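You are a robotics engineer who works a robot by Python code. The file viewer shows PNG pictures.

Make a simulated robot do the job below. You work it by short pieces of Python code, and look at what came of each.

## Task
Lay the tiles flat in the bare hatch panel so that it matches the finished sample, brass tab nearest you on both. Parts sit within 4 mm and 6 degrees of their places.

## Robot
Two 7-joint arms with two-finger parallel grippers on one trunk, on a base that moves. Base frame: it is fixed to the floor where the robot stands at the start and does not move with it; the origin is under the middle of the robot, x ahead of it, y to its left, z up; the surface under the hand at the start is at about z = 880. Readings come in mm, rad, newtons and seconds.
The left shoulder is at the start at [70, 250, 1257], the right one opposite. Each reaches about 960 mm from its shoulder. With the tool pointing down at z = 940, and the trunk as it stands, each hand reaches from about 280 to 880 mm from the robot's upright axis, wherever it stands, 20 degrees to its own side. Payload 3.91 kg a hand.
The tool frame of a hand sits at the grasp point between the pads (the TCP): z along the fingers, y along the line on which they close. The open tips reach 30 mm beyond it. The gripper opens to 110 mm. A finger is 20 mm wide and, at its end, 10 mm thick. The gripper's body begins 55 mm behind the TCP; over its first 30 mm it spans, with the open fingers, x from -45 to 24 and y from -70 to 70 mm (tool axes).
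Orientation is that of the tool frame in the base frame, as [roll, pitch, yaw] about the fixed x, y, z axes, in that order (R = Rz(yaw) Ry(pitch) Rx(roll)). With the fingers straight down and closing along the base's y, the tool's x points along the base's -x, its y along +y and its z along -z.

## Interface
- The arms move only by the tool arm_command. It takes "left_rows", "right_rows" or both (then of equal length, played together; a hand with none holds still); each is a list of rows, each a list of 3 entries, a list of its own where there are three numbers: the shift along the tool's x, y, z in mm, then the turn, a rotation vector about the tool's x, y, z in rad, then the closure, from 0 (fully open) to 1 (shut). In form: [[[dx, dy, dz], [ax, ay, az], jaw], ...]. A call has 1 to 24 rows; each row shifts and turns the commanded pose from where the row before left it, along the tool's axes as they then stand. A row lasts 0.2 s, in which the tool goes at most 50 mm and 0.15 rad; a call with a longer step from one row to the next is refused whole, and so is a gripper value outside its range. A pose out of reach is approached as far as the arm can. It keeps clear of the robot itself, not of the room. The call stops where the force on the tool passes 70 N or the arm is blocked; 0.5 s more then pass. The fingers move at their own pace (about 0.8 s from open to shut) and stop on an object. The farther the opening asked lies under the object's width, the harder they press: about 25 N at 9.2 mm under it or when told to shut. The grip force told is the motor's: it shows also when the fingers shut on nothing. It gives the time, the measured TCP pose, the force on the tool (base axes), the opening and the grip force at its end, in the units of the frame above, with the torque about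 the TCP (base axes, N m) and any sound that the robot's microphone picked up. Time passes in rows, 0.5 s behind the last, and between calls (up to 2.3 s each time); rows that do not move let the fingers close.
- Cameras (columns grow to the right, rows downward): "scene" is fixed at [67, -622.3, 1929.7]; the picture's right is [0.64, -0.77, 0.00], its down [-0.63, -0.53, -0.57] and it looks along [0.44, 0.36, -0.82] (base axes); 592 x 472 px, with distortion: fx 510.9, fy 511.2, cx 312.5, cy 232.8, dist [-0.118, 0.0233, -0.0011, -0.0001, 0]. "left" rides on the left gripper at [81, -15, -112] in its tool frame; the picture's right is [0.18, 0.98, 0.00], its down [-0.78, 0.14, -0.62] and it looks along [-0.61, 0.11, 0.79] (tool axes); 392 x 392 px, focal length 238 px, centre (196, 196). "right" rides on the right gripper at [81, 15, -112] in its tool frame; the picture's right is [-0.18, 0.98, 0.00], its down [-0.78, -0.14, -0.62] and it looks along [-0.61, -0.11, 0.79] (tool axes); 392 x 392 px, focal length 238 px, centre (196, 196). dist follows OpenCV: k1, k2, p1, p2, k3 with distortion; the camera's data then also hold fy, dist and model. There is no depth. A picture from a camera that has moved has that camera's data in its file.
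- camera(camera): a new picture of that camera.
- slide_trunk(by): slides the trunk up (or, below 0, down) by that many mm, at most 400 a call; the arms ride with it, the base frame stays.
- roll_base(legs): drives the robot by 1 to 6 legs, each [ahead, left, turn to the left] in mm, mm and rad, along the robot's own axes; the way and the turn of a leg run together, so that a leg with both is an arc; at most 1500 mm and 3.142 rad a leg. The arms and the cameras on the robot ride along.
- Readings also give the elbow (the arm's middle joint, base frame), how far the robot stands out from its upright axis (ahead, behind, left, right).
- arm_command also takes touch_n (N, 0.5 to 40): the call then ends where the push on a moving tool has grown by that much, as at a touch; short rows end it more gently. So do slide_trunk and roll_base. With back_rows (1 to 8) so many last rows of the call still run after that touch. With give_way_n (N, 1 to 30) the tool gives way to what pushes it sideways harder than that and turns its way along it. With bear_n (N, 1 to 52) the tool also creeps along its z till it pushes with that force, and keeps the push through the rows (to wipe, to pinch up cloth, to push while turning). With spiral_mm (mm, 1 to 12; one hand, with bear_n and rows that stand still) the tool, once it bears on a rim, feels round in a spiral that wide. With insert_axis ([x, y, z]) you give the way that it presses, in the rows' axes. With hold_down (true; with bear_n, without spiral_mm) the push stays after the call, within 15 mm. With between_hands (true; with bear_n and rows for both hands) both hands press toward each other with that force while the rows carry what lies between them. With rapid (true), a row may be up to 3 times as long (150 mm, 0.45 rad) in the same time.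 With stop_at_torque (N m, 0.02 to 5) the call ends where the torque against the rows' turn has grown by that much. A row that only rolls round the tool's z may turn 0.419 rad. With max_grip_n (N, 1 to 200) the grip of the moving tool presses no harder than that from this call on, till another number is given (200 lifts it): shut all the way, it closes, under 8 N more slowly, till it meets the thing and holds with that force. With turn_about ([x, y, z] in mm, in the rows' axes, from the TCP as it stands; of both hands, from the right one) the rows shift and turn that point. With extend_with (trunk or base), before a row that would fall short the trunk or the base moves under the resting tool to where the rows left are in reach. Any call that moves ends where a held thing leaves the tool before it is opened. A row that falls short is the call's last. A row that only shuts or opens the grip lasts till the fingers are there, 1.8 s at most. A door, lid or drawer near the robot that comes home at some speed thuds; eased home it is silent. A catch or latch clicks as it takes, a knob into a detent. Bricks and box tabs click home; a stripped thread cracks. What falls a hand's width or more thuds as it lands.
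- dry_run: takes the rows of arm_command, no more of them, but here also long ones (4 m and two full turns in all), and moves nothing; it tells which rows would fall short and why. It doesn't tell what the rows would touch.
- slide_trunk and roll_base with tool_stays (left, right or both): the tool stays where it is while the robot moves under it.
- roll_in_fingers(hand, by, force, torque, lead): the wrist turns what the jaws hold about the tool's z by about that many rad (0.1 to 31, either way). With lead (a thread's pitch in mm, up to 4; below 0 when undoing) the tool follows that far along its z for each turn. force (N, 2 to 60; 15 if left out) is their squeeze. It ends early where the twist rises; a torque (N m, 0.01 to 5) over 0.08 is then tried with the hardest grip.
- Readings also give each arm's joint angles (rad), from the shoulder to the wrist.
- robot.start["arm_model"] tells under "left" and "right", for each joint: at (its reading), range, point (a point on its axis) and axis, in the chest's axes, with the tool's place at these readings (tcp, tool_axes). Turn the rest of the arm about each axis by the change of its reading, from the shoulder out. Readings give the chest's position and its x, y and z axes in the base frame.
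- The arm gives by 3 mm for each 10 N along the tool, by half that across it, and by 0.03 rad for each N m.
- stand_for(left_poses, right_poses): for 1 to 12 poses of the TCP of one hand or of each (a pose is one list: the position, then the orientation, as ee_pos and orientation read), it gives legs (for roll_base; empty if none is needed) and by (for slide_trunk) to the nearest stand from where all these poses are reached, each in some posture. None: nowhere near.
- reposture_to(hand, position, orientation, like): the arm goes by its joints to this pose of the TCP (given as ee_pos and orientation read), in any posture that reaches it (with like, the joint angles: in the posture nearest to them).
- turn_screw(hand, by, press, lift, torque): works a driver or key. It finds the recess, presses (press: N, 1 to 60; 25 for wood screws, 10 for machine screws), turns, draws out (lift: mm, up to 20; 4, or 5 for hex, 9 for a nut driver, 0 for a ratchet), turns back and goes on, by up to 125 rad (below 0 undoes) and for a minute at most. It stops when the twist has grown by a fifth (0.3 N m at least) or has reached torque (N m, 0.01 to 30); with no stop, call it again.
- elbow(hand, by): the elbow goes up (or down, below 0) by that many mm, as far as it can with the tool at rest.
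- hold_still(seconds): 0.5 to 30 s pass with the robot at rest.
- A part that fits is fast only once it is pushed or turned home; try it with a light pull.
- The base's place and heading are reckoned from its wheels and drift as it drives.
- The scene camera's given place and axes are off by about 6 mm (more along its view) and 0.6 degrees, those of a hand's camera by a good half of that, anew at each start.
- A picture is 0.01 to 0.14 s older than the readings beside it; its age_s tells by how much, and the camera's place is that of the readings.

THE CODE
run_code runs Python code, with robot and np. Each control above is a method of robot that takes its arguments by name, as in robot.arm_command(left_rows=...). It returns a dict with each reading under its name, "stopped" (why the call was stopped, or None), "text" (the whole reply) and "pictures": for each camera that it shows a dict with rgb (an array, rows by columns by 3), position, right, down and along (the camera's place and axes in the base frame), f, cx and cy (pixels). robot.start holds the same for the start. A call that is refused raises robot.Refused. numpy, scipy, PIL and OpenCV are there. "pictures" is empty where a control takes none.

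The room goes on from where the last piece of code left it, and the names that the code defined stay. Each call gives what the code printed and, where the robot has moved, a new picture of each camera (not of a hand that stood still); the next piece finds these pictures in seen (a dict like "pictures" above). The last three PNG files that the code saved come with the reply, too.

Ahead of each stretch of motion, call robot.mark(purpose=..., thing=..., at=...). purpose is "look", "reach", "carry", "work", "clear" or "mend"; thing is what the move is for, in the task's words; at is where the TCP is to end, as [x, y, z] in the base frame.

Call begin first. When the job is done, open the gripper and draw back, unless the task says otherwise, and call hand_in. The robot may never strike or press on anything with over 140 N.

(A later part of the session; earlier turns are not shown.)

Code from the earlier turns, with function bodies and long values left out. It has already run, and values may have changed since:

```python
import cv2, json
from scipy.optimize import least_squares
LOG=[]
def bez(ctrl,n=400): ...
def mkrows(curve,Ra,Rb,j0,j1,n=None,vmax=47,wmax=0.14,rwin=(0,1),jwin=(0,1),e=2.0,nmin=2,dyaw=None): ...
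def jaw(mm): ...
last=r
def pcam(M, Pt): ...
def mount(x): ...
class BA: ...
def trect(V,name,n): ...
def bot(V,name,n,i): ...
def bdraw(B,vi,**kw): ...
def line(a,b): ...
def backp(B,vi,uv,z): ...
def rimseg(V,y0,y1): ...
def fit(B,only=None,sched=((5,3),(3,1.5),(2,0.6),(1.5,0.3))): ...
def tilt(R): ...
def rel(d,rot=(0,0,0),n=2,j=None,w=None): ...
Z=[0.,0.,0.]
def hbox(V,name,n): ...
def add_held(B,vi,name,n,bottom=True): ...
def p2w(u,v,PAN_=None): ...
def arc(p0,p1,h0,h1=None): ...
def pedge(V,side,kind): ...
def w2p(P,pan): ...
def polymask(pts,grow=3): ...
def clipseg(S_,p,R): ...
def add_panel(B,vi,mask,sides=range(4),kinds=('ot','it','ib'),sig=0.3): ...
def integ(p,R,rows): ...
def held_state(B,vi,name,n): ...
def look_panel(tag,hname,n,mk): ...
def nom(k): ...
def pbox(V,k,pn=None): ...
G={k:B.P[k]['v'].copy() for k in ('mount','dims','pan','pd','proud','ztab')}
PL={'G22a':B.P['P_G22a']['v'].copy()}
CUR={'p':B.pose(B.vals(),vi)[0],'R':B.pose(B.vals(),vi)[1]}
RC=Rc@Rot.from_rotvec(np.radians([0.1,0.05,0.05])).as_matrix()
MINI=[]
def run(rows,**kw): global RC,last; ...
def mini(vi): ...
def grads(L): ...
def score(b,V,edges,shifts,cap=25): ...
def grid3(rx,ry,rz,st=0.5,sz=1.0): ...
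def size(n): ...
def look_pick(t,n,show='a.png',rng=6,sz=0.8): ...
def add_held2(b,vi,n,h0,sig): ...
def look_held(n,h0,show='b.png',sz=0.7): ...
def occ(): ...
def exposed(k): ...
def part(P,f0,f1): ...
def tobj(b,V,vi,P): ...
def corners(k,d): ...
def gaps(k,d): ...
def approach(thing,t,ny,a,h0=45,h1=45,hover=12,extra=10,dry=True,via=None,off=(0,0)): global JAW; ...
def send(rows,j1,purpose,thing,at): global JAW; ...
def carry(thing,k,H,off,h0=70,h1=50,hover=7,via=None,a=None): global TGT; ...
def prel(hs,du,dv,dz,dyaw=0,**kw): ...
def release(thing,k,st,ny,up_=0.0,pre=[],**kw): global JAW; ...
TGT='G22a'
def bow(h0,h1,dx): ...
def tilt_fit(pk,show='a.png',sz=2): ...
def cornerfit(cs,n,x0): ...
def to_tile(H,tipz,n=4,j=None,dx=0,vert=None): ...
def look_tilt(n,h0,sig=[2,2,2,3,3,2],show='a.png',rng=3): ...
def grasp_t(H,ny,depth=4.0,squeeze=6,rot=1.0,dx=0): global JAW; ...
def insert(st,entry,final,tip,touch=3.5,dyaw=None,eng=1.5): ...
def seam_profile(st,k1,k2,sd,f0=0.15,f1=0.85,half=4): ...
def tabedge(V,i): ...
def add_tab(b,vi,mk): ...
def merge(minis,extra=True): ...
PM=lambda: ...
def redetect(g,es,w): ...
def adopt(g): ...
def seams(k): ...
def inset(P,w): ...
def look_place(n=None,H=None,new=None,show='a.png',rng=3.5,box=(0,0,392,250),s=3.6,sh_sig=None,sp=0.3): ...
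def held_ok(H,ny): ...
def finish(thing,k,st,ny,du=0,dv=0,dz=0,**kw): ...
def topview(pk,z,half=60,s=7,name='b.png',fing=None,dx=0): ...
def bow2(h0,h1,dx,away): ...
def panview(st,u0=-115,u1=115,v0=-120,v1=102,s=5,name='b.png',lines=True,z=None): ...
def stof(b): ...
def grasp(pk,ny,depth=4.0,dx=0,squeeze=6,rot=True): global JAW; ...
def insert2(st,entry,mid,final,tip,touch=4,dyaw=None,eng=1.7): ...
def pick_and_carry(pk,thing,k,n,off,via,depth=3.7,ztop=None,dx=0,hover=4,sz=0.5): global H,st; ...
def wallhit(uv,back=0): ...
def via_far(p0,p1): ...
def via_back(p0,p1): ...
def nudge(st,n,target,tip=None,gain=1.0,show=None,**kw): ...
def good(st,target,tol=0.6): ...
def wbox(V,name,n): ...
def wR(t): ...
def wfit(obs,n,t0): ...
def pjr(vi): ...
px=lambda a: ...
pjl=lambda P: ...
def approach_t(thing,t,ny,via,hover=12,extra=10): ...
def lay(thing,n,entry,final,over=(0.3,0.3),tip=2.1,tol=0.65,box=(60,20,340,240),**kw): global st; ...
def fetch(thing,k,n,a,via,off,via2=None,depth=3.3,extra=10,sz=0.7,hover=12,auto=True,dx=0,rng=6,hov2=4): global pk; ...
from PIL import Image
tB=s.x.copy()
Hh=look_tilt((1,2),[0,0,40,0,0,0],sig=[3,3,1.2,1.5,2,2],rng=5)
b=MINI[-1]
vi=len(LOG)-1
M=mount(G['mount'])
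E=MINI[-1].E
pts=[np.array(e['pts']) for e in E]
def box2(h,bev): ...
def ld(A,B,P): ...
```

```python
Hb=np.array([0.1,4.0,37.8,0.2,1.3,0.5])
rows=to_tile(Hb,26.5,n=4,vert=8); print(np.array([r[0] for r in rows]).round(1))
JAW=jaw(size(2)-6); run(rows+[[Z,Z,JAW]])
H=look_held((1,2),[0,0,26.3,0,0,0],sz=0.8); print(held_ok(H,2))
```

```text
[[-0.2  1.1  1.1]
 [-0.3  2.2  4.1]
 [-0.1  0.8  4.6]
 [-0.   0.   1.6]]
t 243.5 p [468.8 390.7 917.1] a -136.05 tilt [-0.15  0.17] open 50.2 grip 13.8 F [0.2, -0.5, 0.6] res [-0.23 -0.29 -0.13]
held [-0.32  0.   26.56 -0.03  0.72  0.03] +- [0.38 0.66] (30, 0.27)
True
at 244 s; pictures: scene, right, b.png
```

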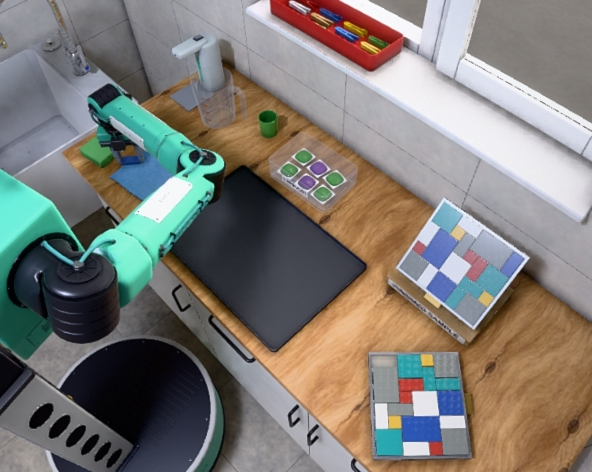

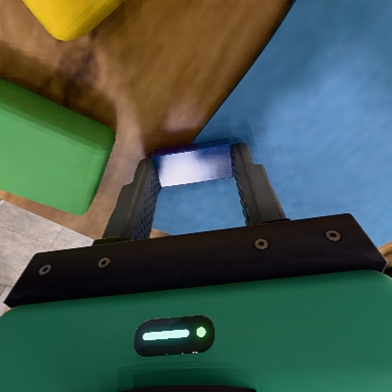

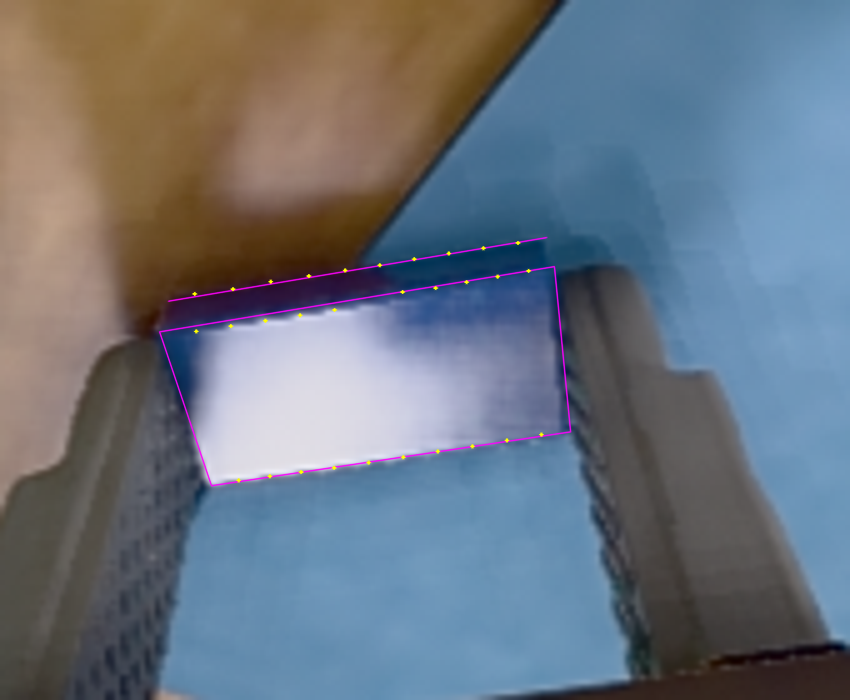

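```python
H=H.copy(); H[2]=25.6; H[0]=0.3
carry('blue oblong tile','B12',H,np.array([0.5,1.2]),via=bow(70,55,100),hover=4.5)
st=look_place((1,2),H,sh_sig=[0.8,0.2,0.9,0.4,1.0,0.3],box=(80,50,330,230),s=5)
```

```text
21 rows
t 248.9 p [ 451.7 -489.4  943.1] a -140.35 tilt [-0.38 -0.23] open 50.2 grip 13.7 F [-0.3, 0.4, -0.5] res [-0.38 -0.23 -0.16]
place: rms (88, 0.199) dv [0.4 1.  0.1] tip over tiles 10.41
  H [ 0.54 -0.   25.22 -0.04  0.28  0.03] off [2.1  0.15] yaw 0.22 bottom over tiles [6.6 6.7 7.1 7. ] gaps(-v,+u,+v,-u) [ 2.55 -0.8   0.85  3.54] changes {}
at 249 s; pictures: scene, right, a.png
```

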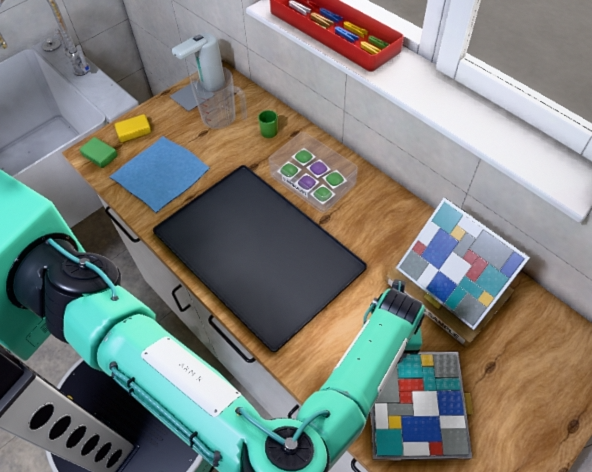

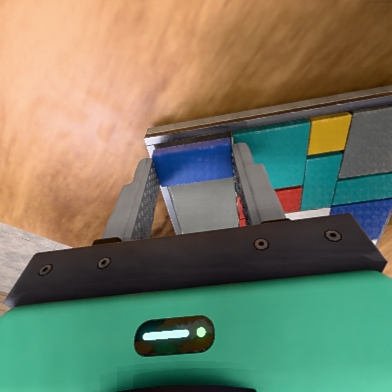

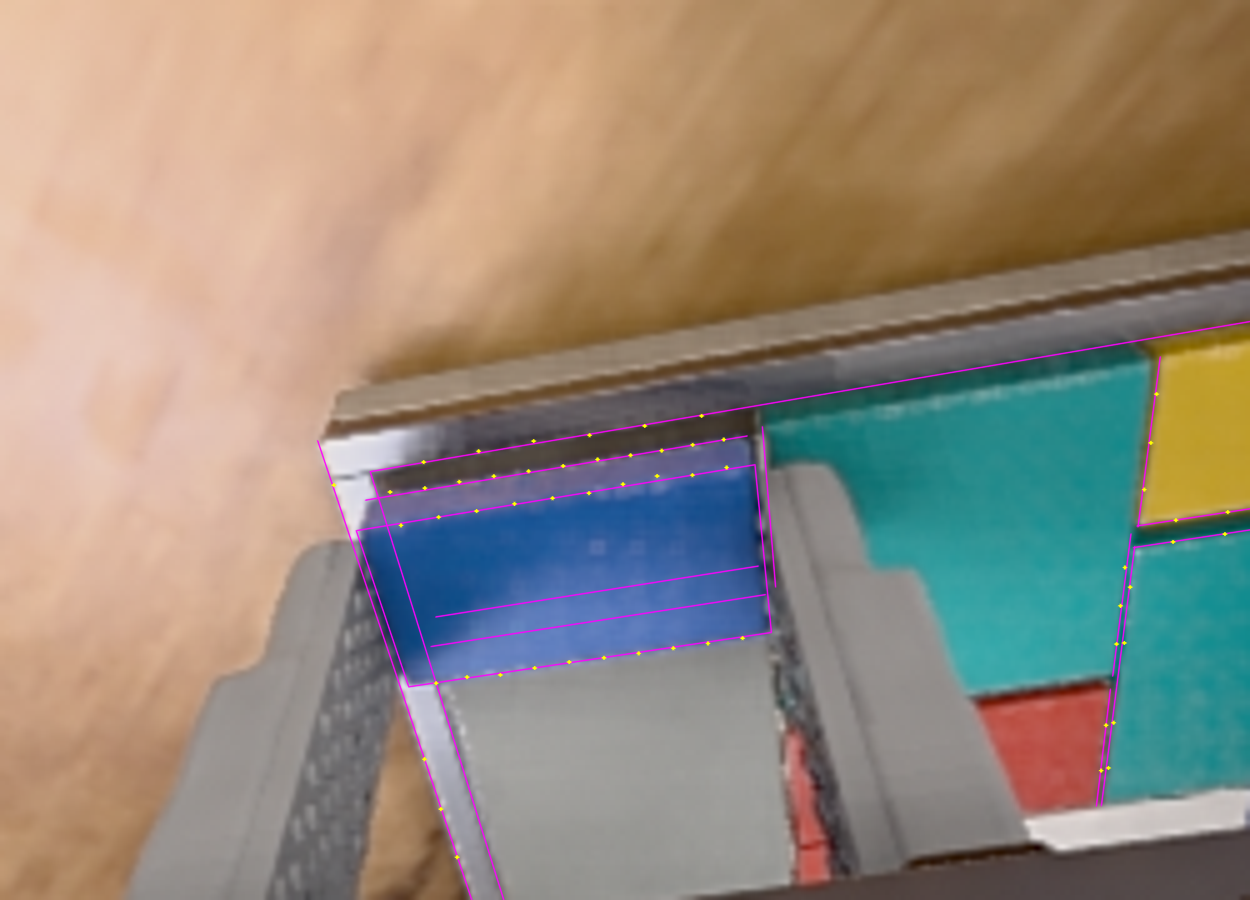

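```python
insert(st,(0.4,-0.1),(-0.4,-0.7),2.1,eng=0.8,touch=5)
st=look_place((1,2),st['H'],sh_sig=[0.6,0.2,0.6,0.3,0.8,0.3],box=(110,90,290,220),s=7)
```

```text
t 250.9 p [ 449.1 -490.2  933.1] a -140.35 tilt [-0.38 -0.17] open 50.2 grip 13.0 F [-0.3, -0.3, 0.2] res [-0.35 -0.15 -0.15]
place: rms (85, 0.224) dv [1.4 0.1 1.2] tip over tiles 1.71
  H [ 0.74  0.   25.07 -0.13 -0.23  0.17] off [-1.47  0.1 ] yaw 0.00 bottom over tiles [-1.9 -2.  -1.5 -1.4] gaps(-v,+u,+v,-u) [2.46 2.86 0.94 0.02] changes {}
at 251 s; pictures: scene, right, a.png
```

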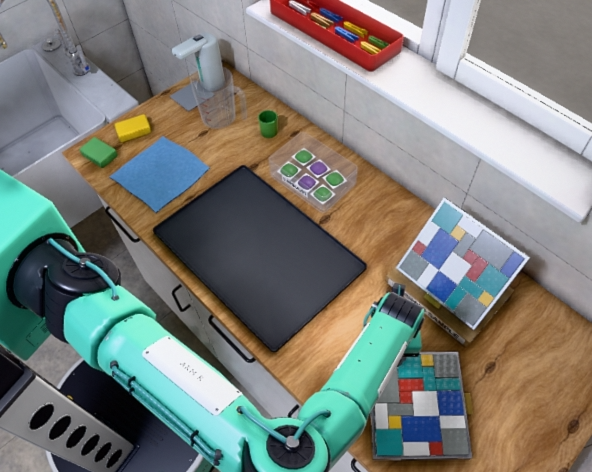

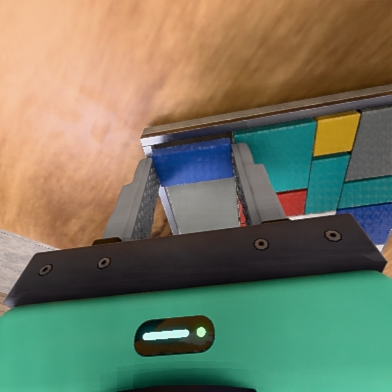

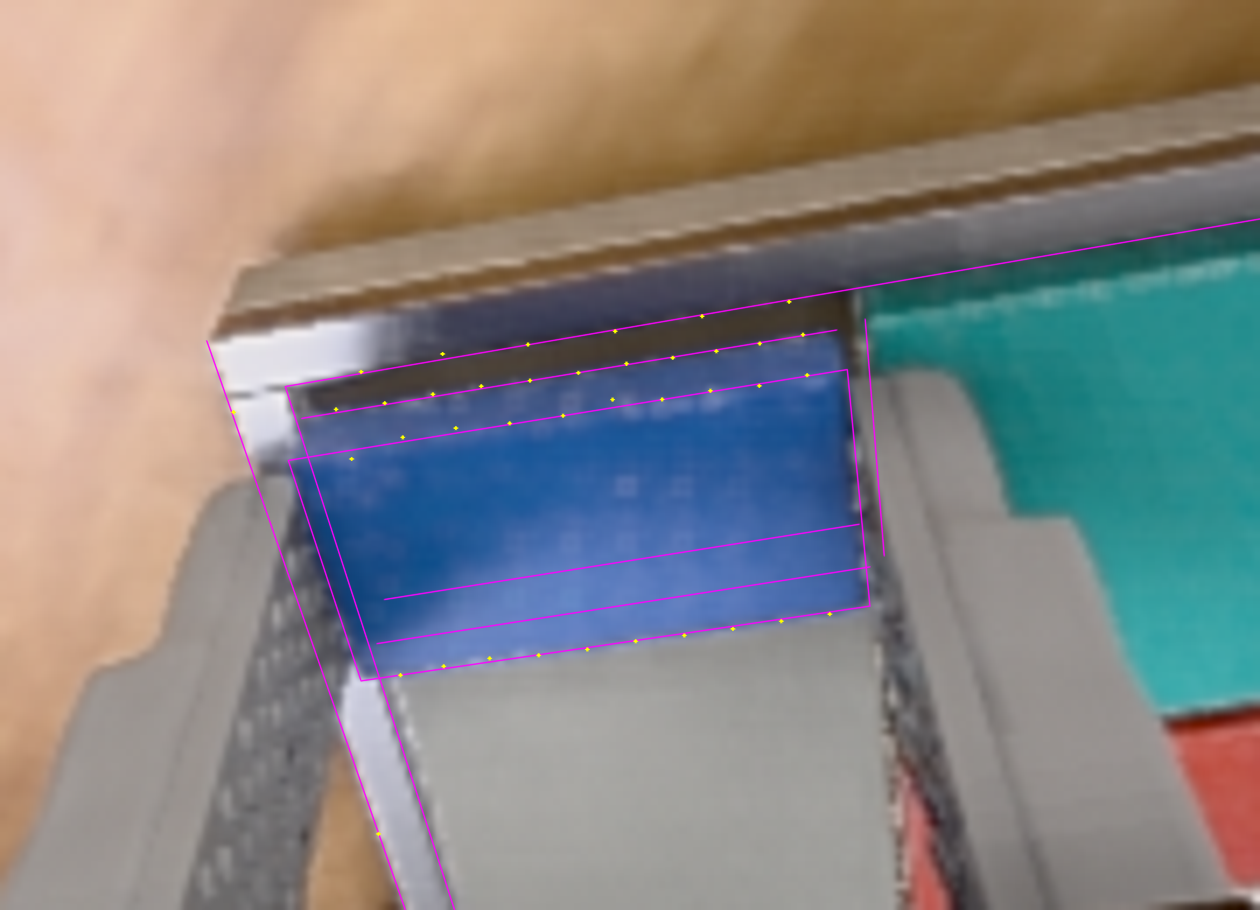

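```python
st=nudge(st,(1,2),(-0.8,-0.8),1.75,gain=1.0,show='a.png',box=(110,90,290,220),s=7)
g=gaps(TGT,np.r_[st['c']-nom(TGT),st['yaw']])
if g[1]>1.0 and g[2]>0.9 and g[0]>0 and g[3]>-0.2 and last['stopped'] is None:
    st=finish('blue oblong tile',TGT,st,2,dz=0.4 if st['tip']<1.6 else 0,box=(110,90,290,220),s=7,sp=0.45)
else: print('NOT RELEASED')
```

```text
t 251.6 p [ 451.3 -492.8  933.4] a -140.35 tilt [-0.38 -0.23] open 50.2 grip 13.4 F [-0.4, 0.8, -0.7] res [-0.32 -0.2  -0.14]
place: rms (86, 0.208) dv [0.9 1.4 0.6] tip over tiles 1.77
  H [ 0.79 -0.   25.04 -0.21 -0.73  0.32] off [-0.61 -1.75] yaw -0.12 bottom over tiles [-1.7 -2.1 -1.5 -1.1] gaps(-v,+u,+v,-u) [0.61 1.95 2.77 0.83] changes {}
t 252.2 p [ 451.  -492.8  933.5] a -140.35 tilt [-0.26 -0.23] open 57.8 grip 0.0 F [-0.9, 0.3, 0.5] res [-0.18 -0.18 -0.12]
place: rms (65, 0.113) dv [1.  1.2 0.6] tip over tiles 1.86
  laid B12 [-0.52 -1.75  0.04] gaps [0.55 1.89 2.78 1.1 ] changes {'R12': [-0.0, 0.4, 0.0]}
at 252 s; pictures: scene, right, a.png
```

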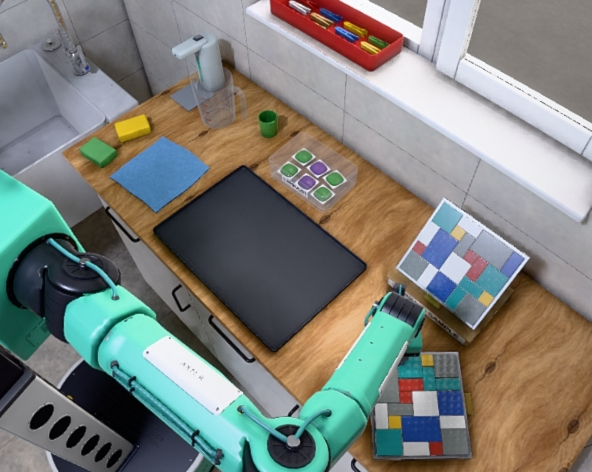

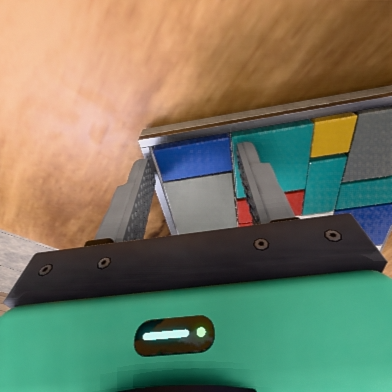

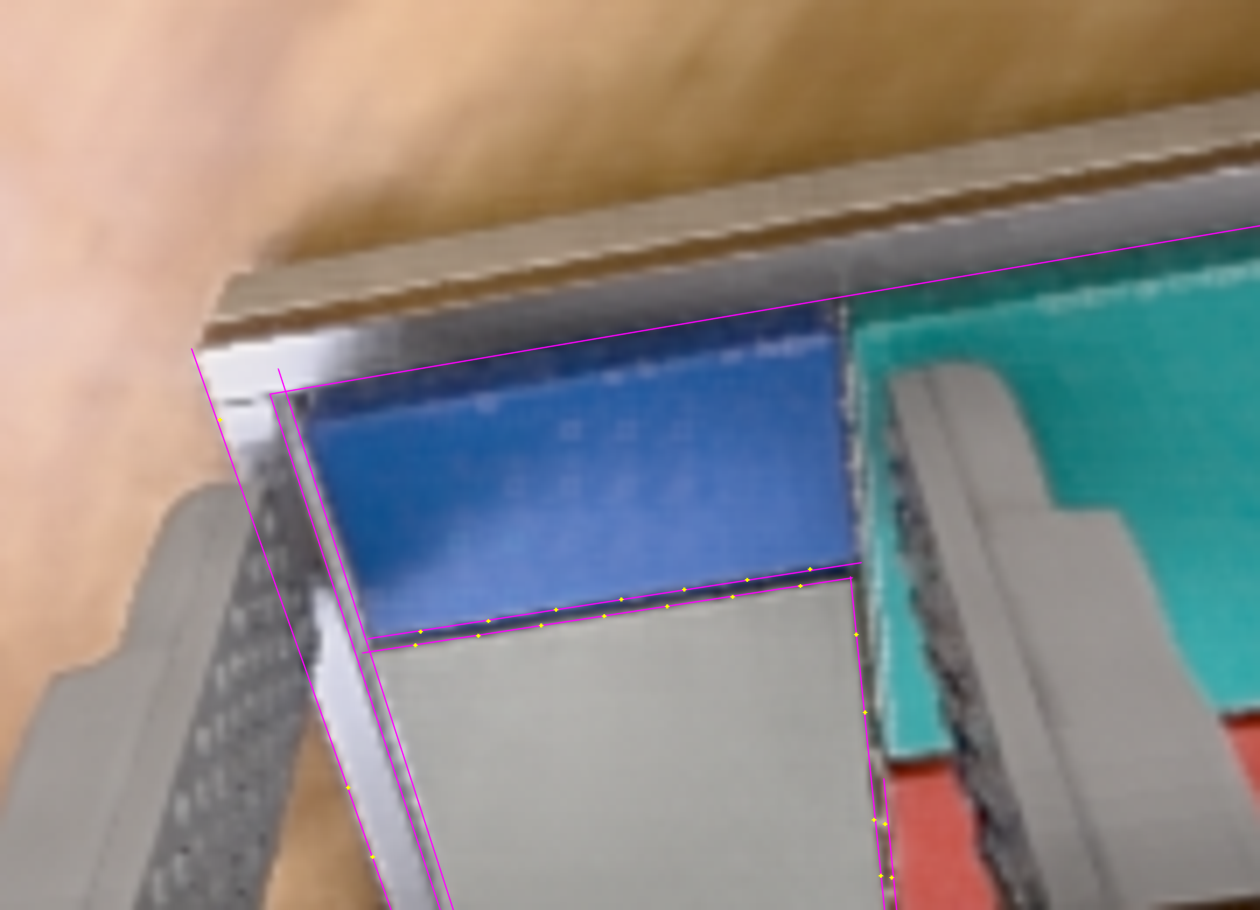

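```python
p0=CUR['p'].copy(); p1=np.array([400.,-480.,1130.])
rows=mkrows(bez([p0,p0+[0,0,50],p0+[0,0,110],p1]),RC,RC,JAW,0.0,jwin=(0.3,0.9),dyaw=0,vmax=45)
send(rows,0.0,'clear','blue oblong tile',p1)
stf=look_place(show='a.png',box=(60,0,392,260),s=4,sp=0.6)
for k,v in PL.items(): print(k,v.round(1))
```

```text
7 rows
t 254.0 p [ 398.7 -478.7 1129.5] a -140.29 tilt [-0.32  0.11] open 109.6 grip 0.0 F [0.2, 0.7, -0.6] res [-0.22  0.18 -0.17]
place: rms (134, 0.183) dv [-0.1  0.1  0.7] tip over tiles 197.19 changes {'W12a': [0.5, -0.0, 0.0], 'T12a': [-0.1, 0.4, 0.0], 'G22b': [-0.0, 0.3, -0.2], 'T21': [0.0, 0.4, -0.1], 'Y11b': [0.2, -0.3, -0.0], 'B12': [0.6, 0.4, 0.1]}
G22a [-1.3 -1.2 -0.1]
W12a [-1.4 -1.2 -0.1]
B22 [-1.9 -1.   0.1]
T12a [-0.9 -1.3  0.1]
G22b [ 0.5 -1.3 -0.2]
R11a [-2.1 -0.8 -0.2]
W12b [-0.8 -0.6 -0.3]
B23 [-2.  -1.   0.1]
W22 [-2.2 -1.5 -0. ]
T21 [-2.4 -1.2 -0.2]
Y11a [ 0.  -1.5 -0.2]
T22b [-1.2 -1.2  0. ]
Y11b [-1.  -1.2 -0.4]
G12 [-1.6 -1.3 -0.4]
R11b [-2.3 -1.5 -0.3]
R12 [-2.5 -1.3  0.1]
T22a [-0.3 -1.8 -0.3]
W21 [-1.2 -0.8  0. ]
G32 [-1.2 -0.8  0.1]
B12 [-0.2 -1.5  0.1]
at 254 s; pictures: scene, right, a.png
```

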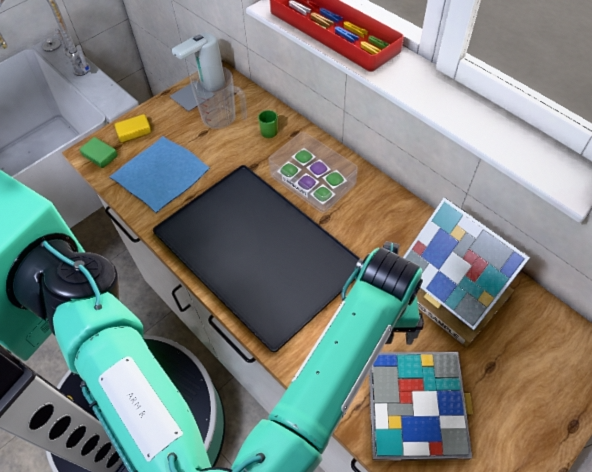

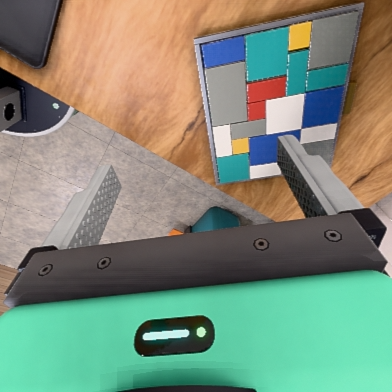

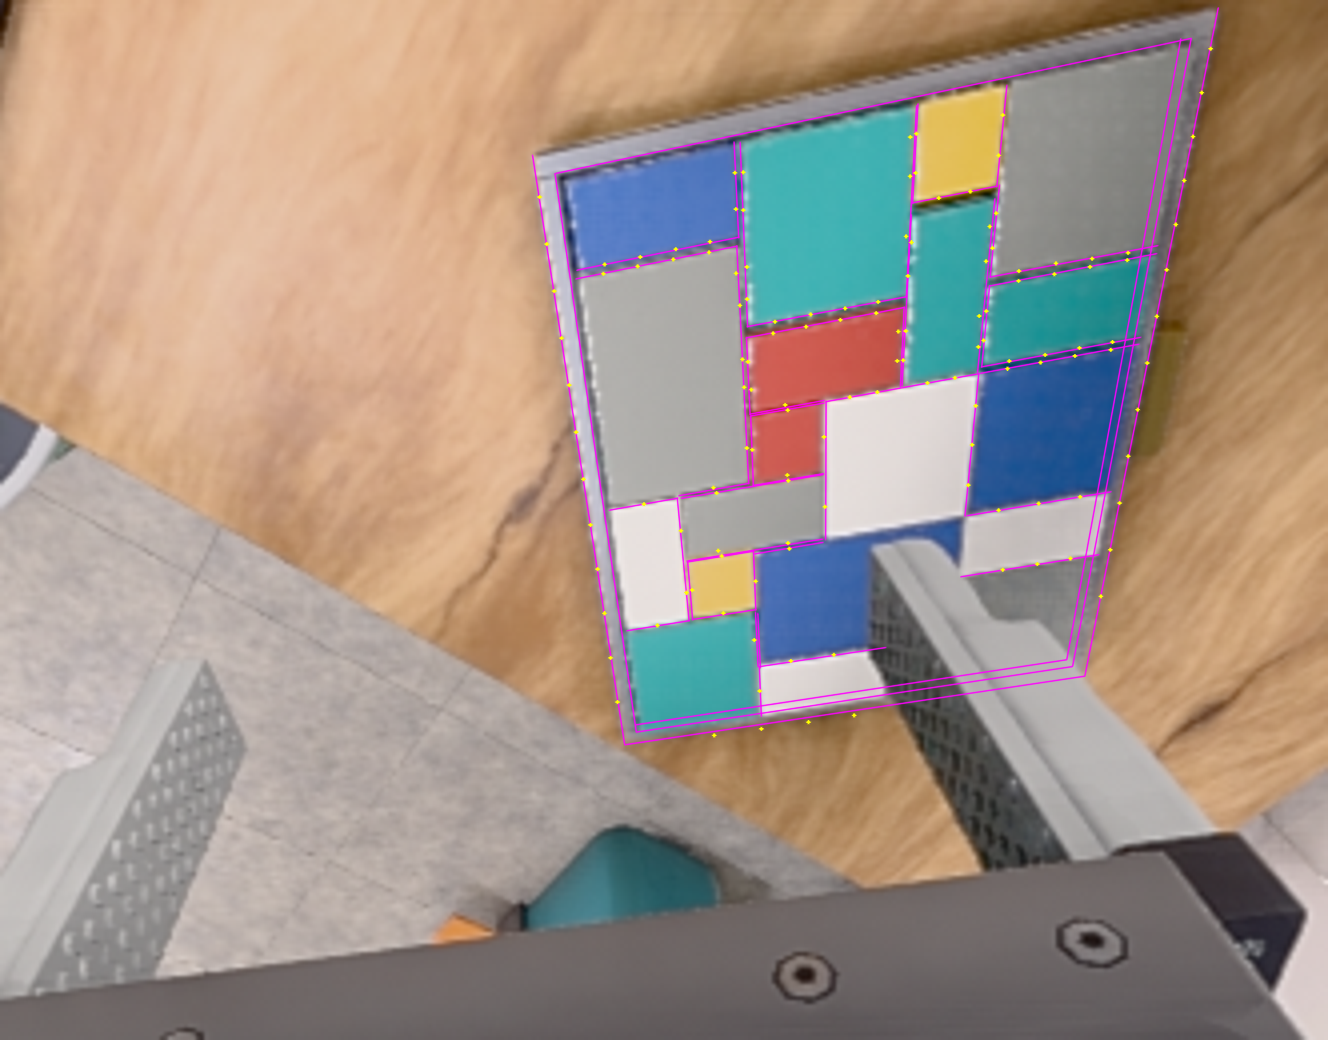

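```python
sc=seen['scene']; s0=robot.start['pictures']['scene']
def rectify(img,quad):
    Hm=cv2.getPerspectiveTransform(np.float32(quad)-0.5,np.float32([(30,510),(580,510),(580,26),(30,26)]))
    return cv2.warpPerspective(img,Hm,(610,570),flags=cv2.INTER_CUBIC)
samp_=rectify(s0['rgb'],np.array([(338,497),(803,868),(1137,435),(624,77)])/6+[340,185])
pan_=rectify(sc['rgb'],np.array([(471,459),(459.5,351.5),(368.5,351.5),(373.5,459.5)]))
hand_=cv2.resize(panview(stf,-122,122,-121,107,s=2.5,name=None,lines=False),(610,570))
Image.fromarray(np.hstack([samp_,pan_,hand_])).save('a.png')
Image.fromarray(np.hstack([s0['rgb'],sc['rgb']])).resize((1776,708),Image.BICUBIC).save('b.png')
print(max((round(float(np.hypot(*v[:2])),1),k) for k,v in PL.items()),max(abs(v[2]) for v in PL.values()),len(PL))
```

```text
(2.8, 'R12') 0.43774033477795704 20
at 254 s; pictures: a.png, b.png
```

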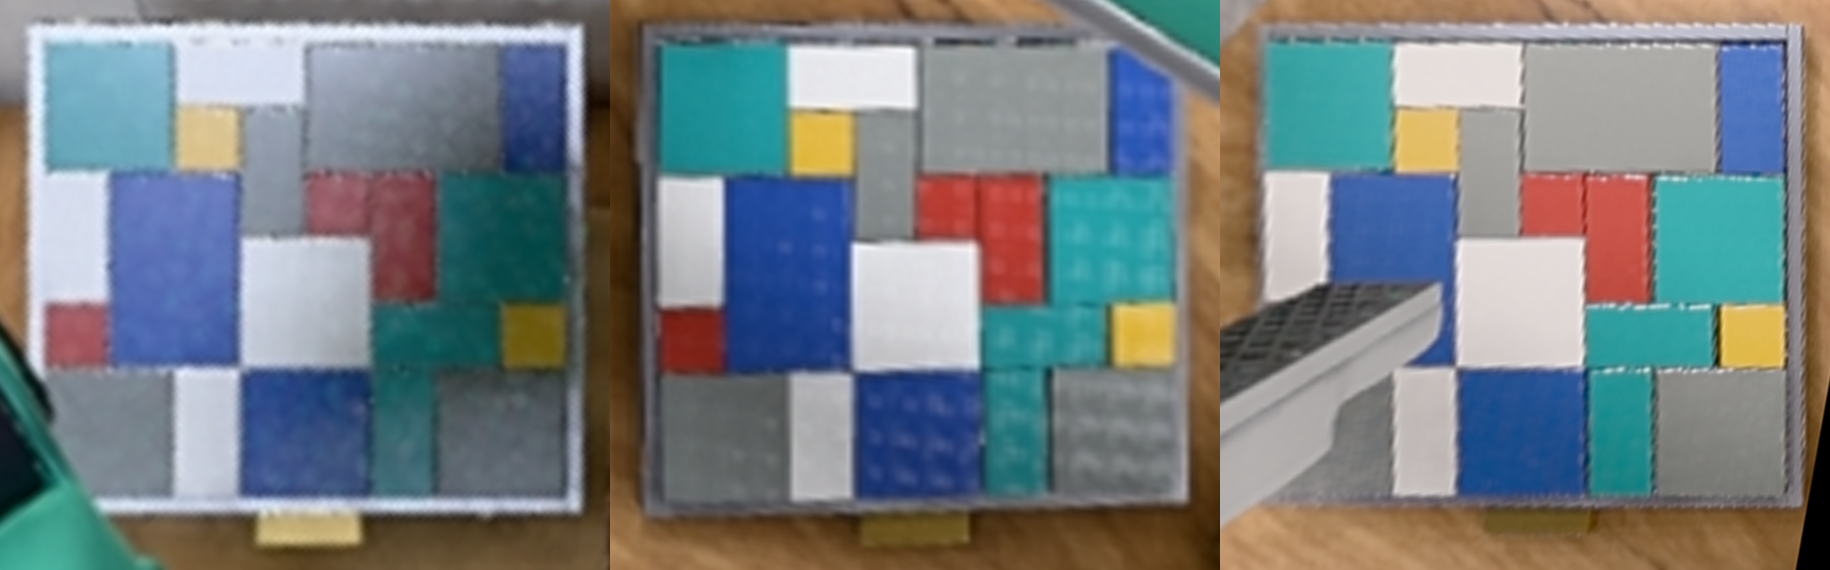

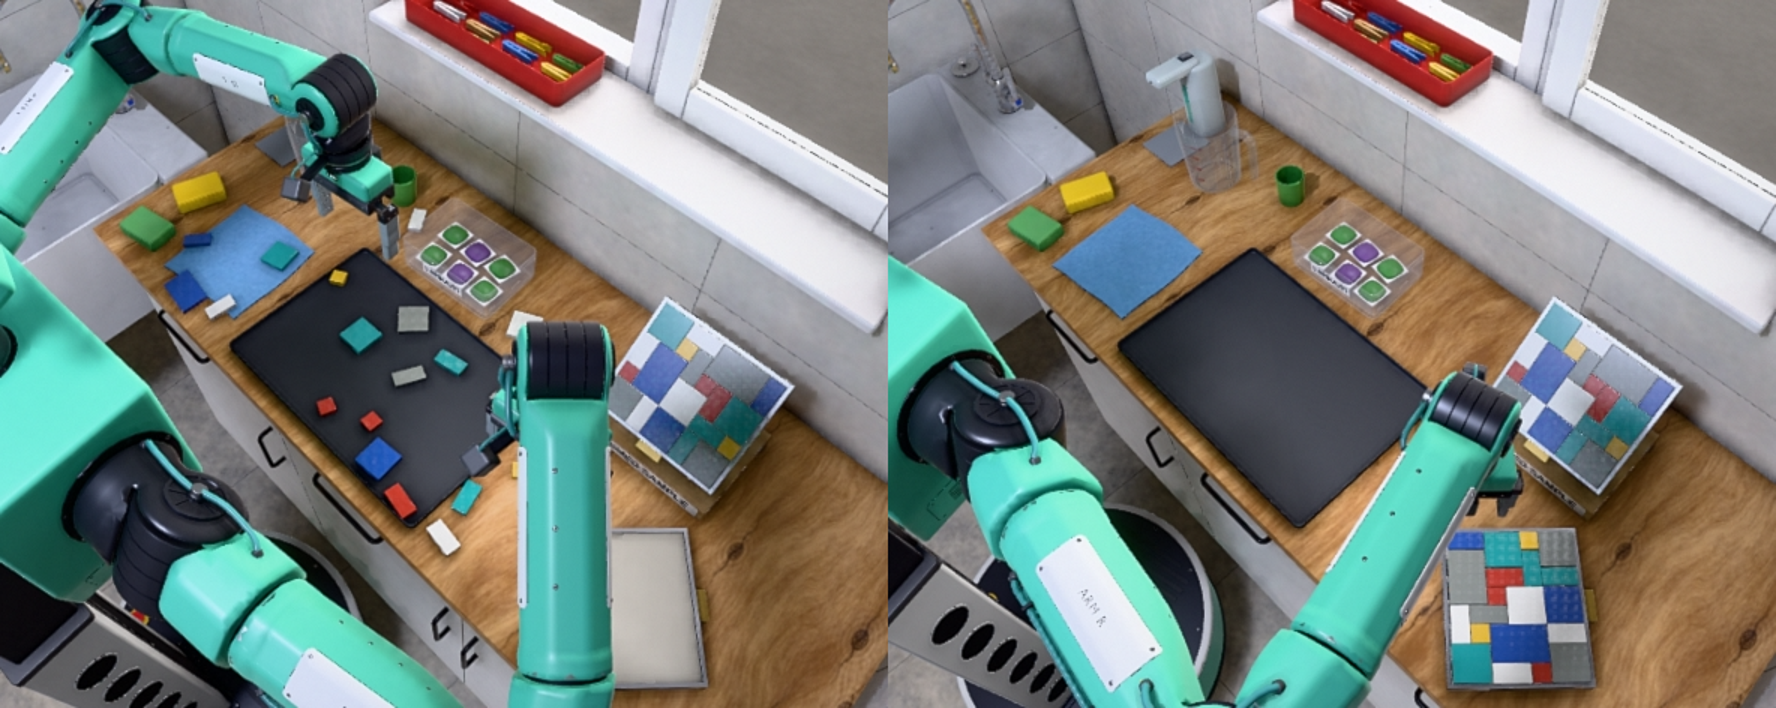

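Request:
hand_in()

```text
Handed in.
```

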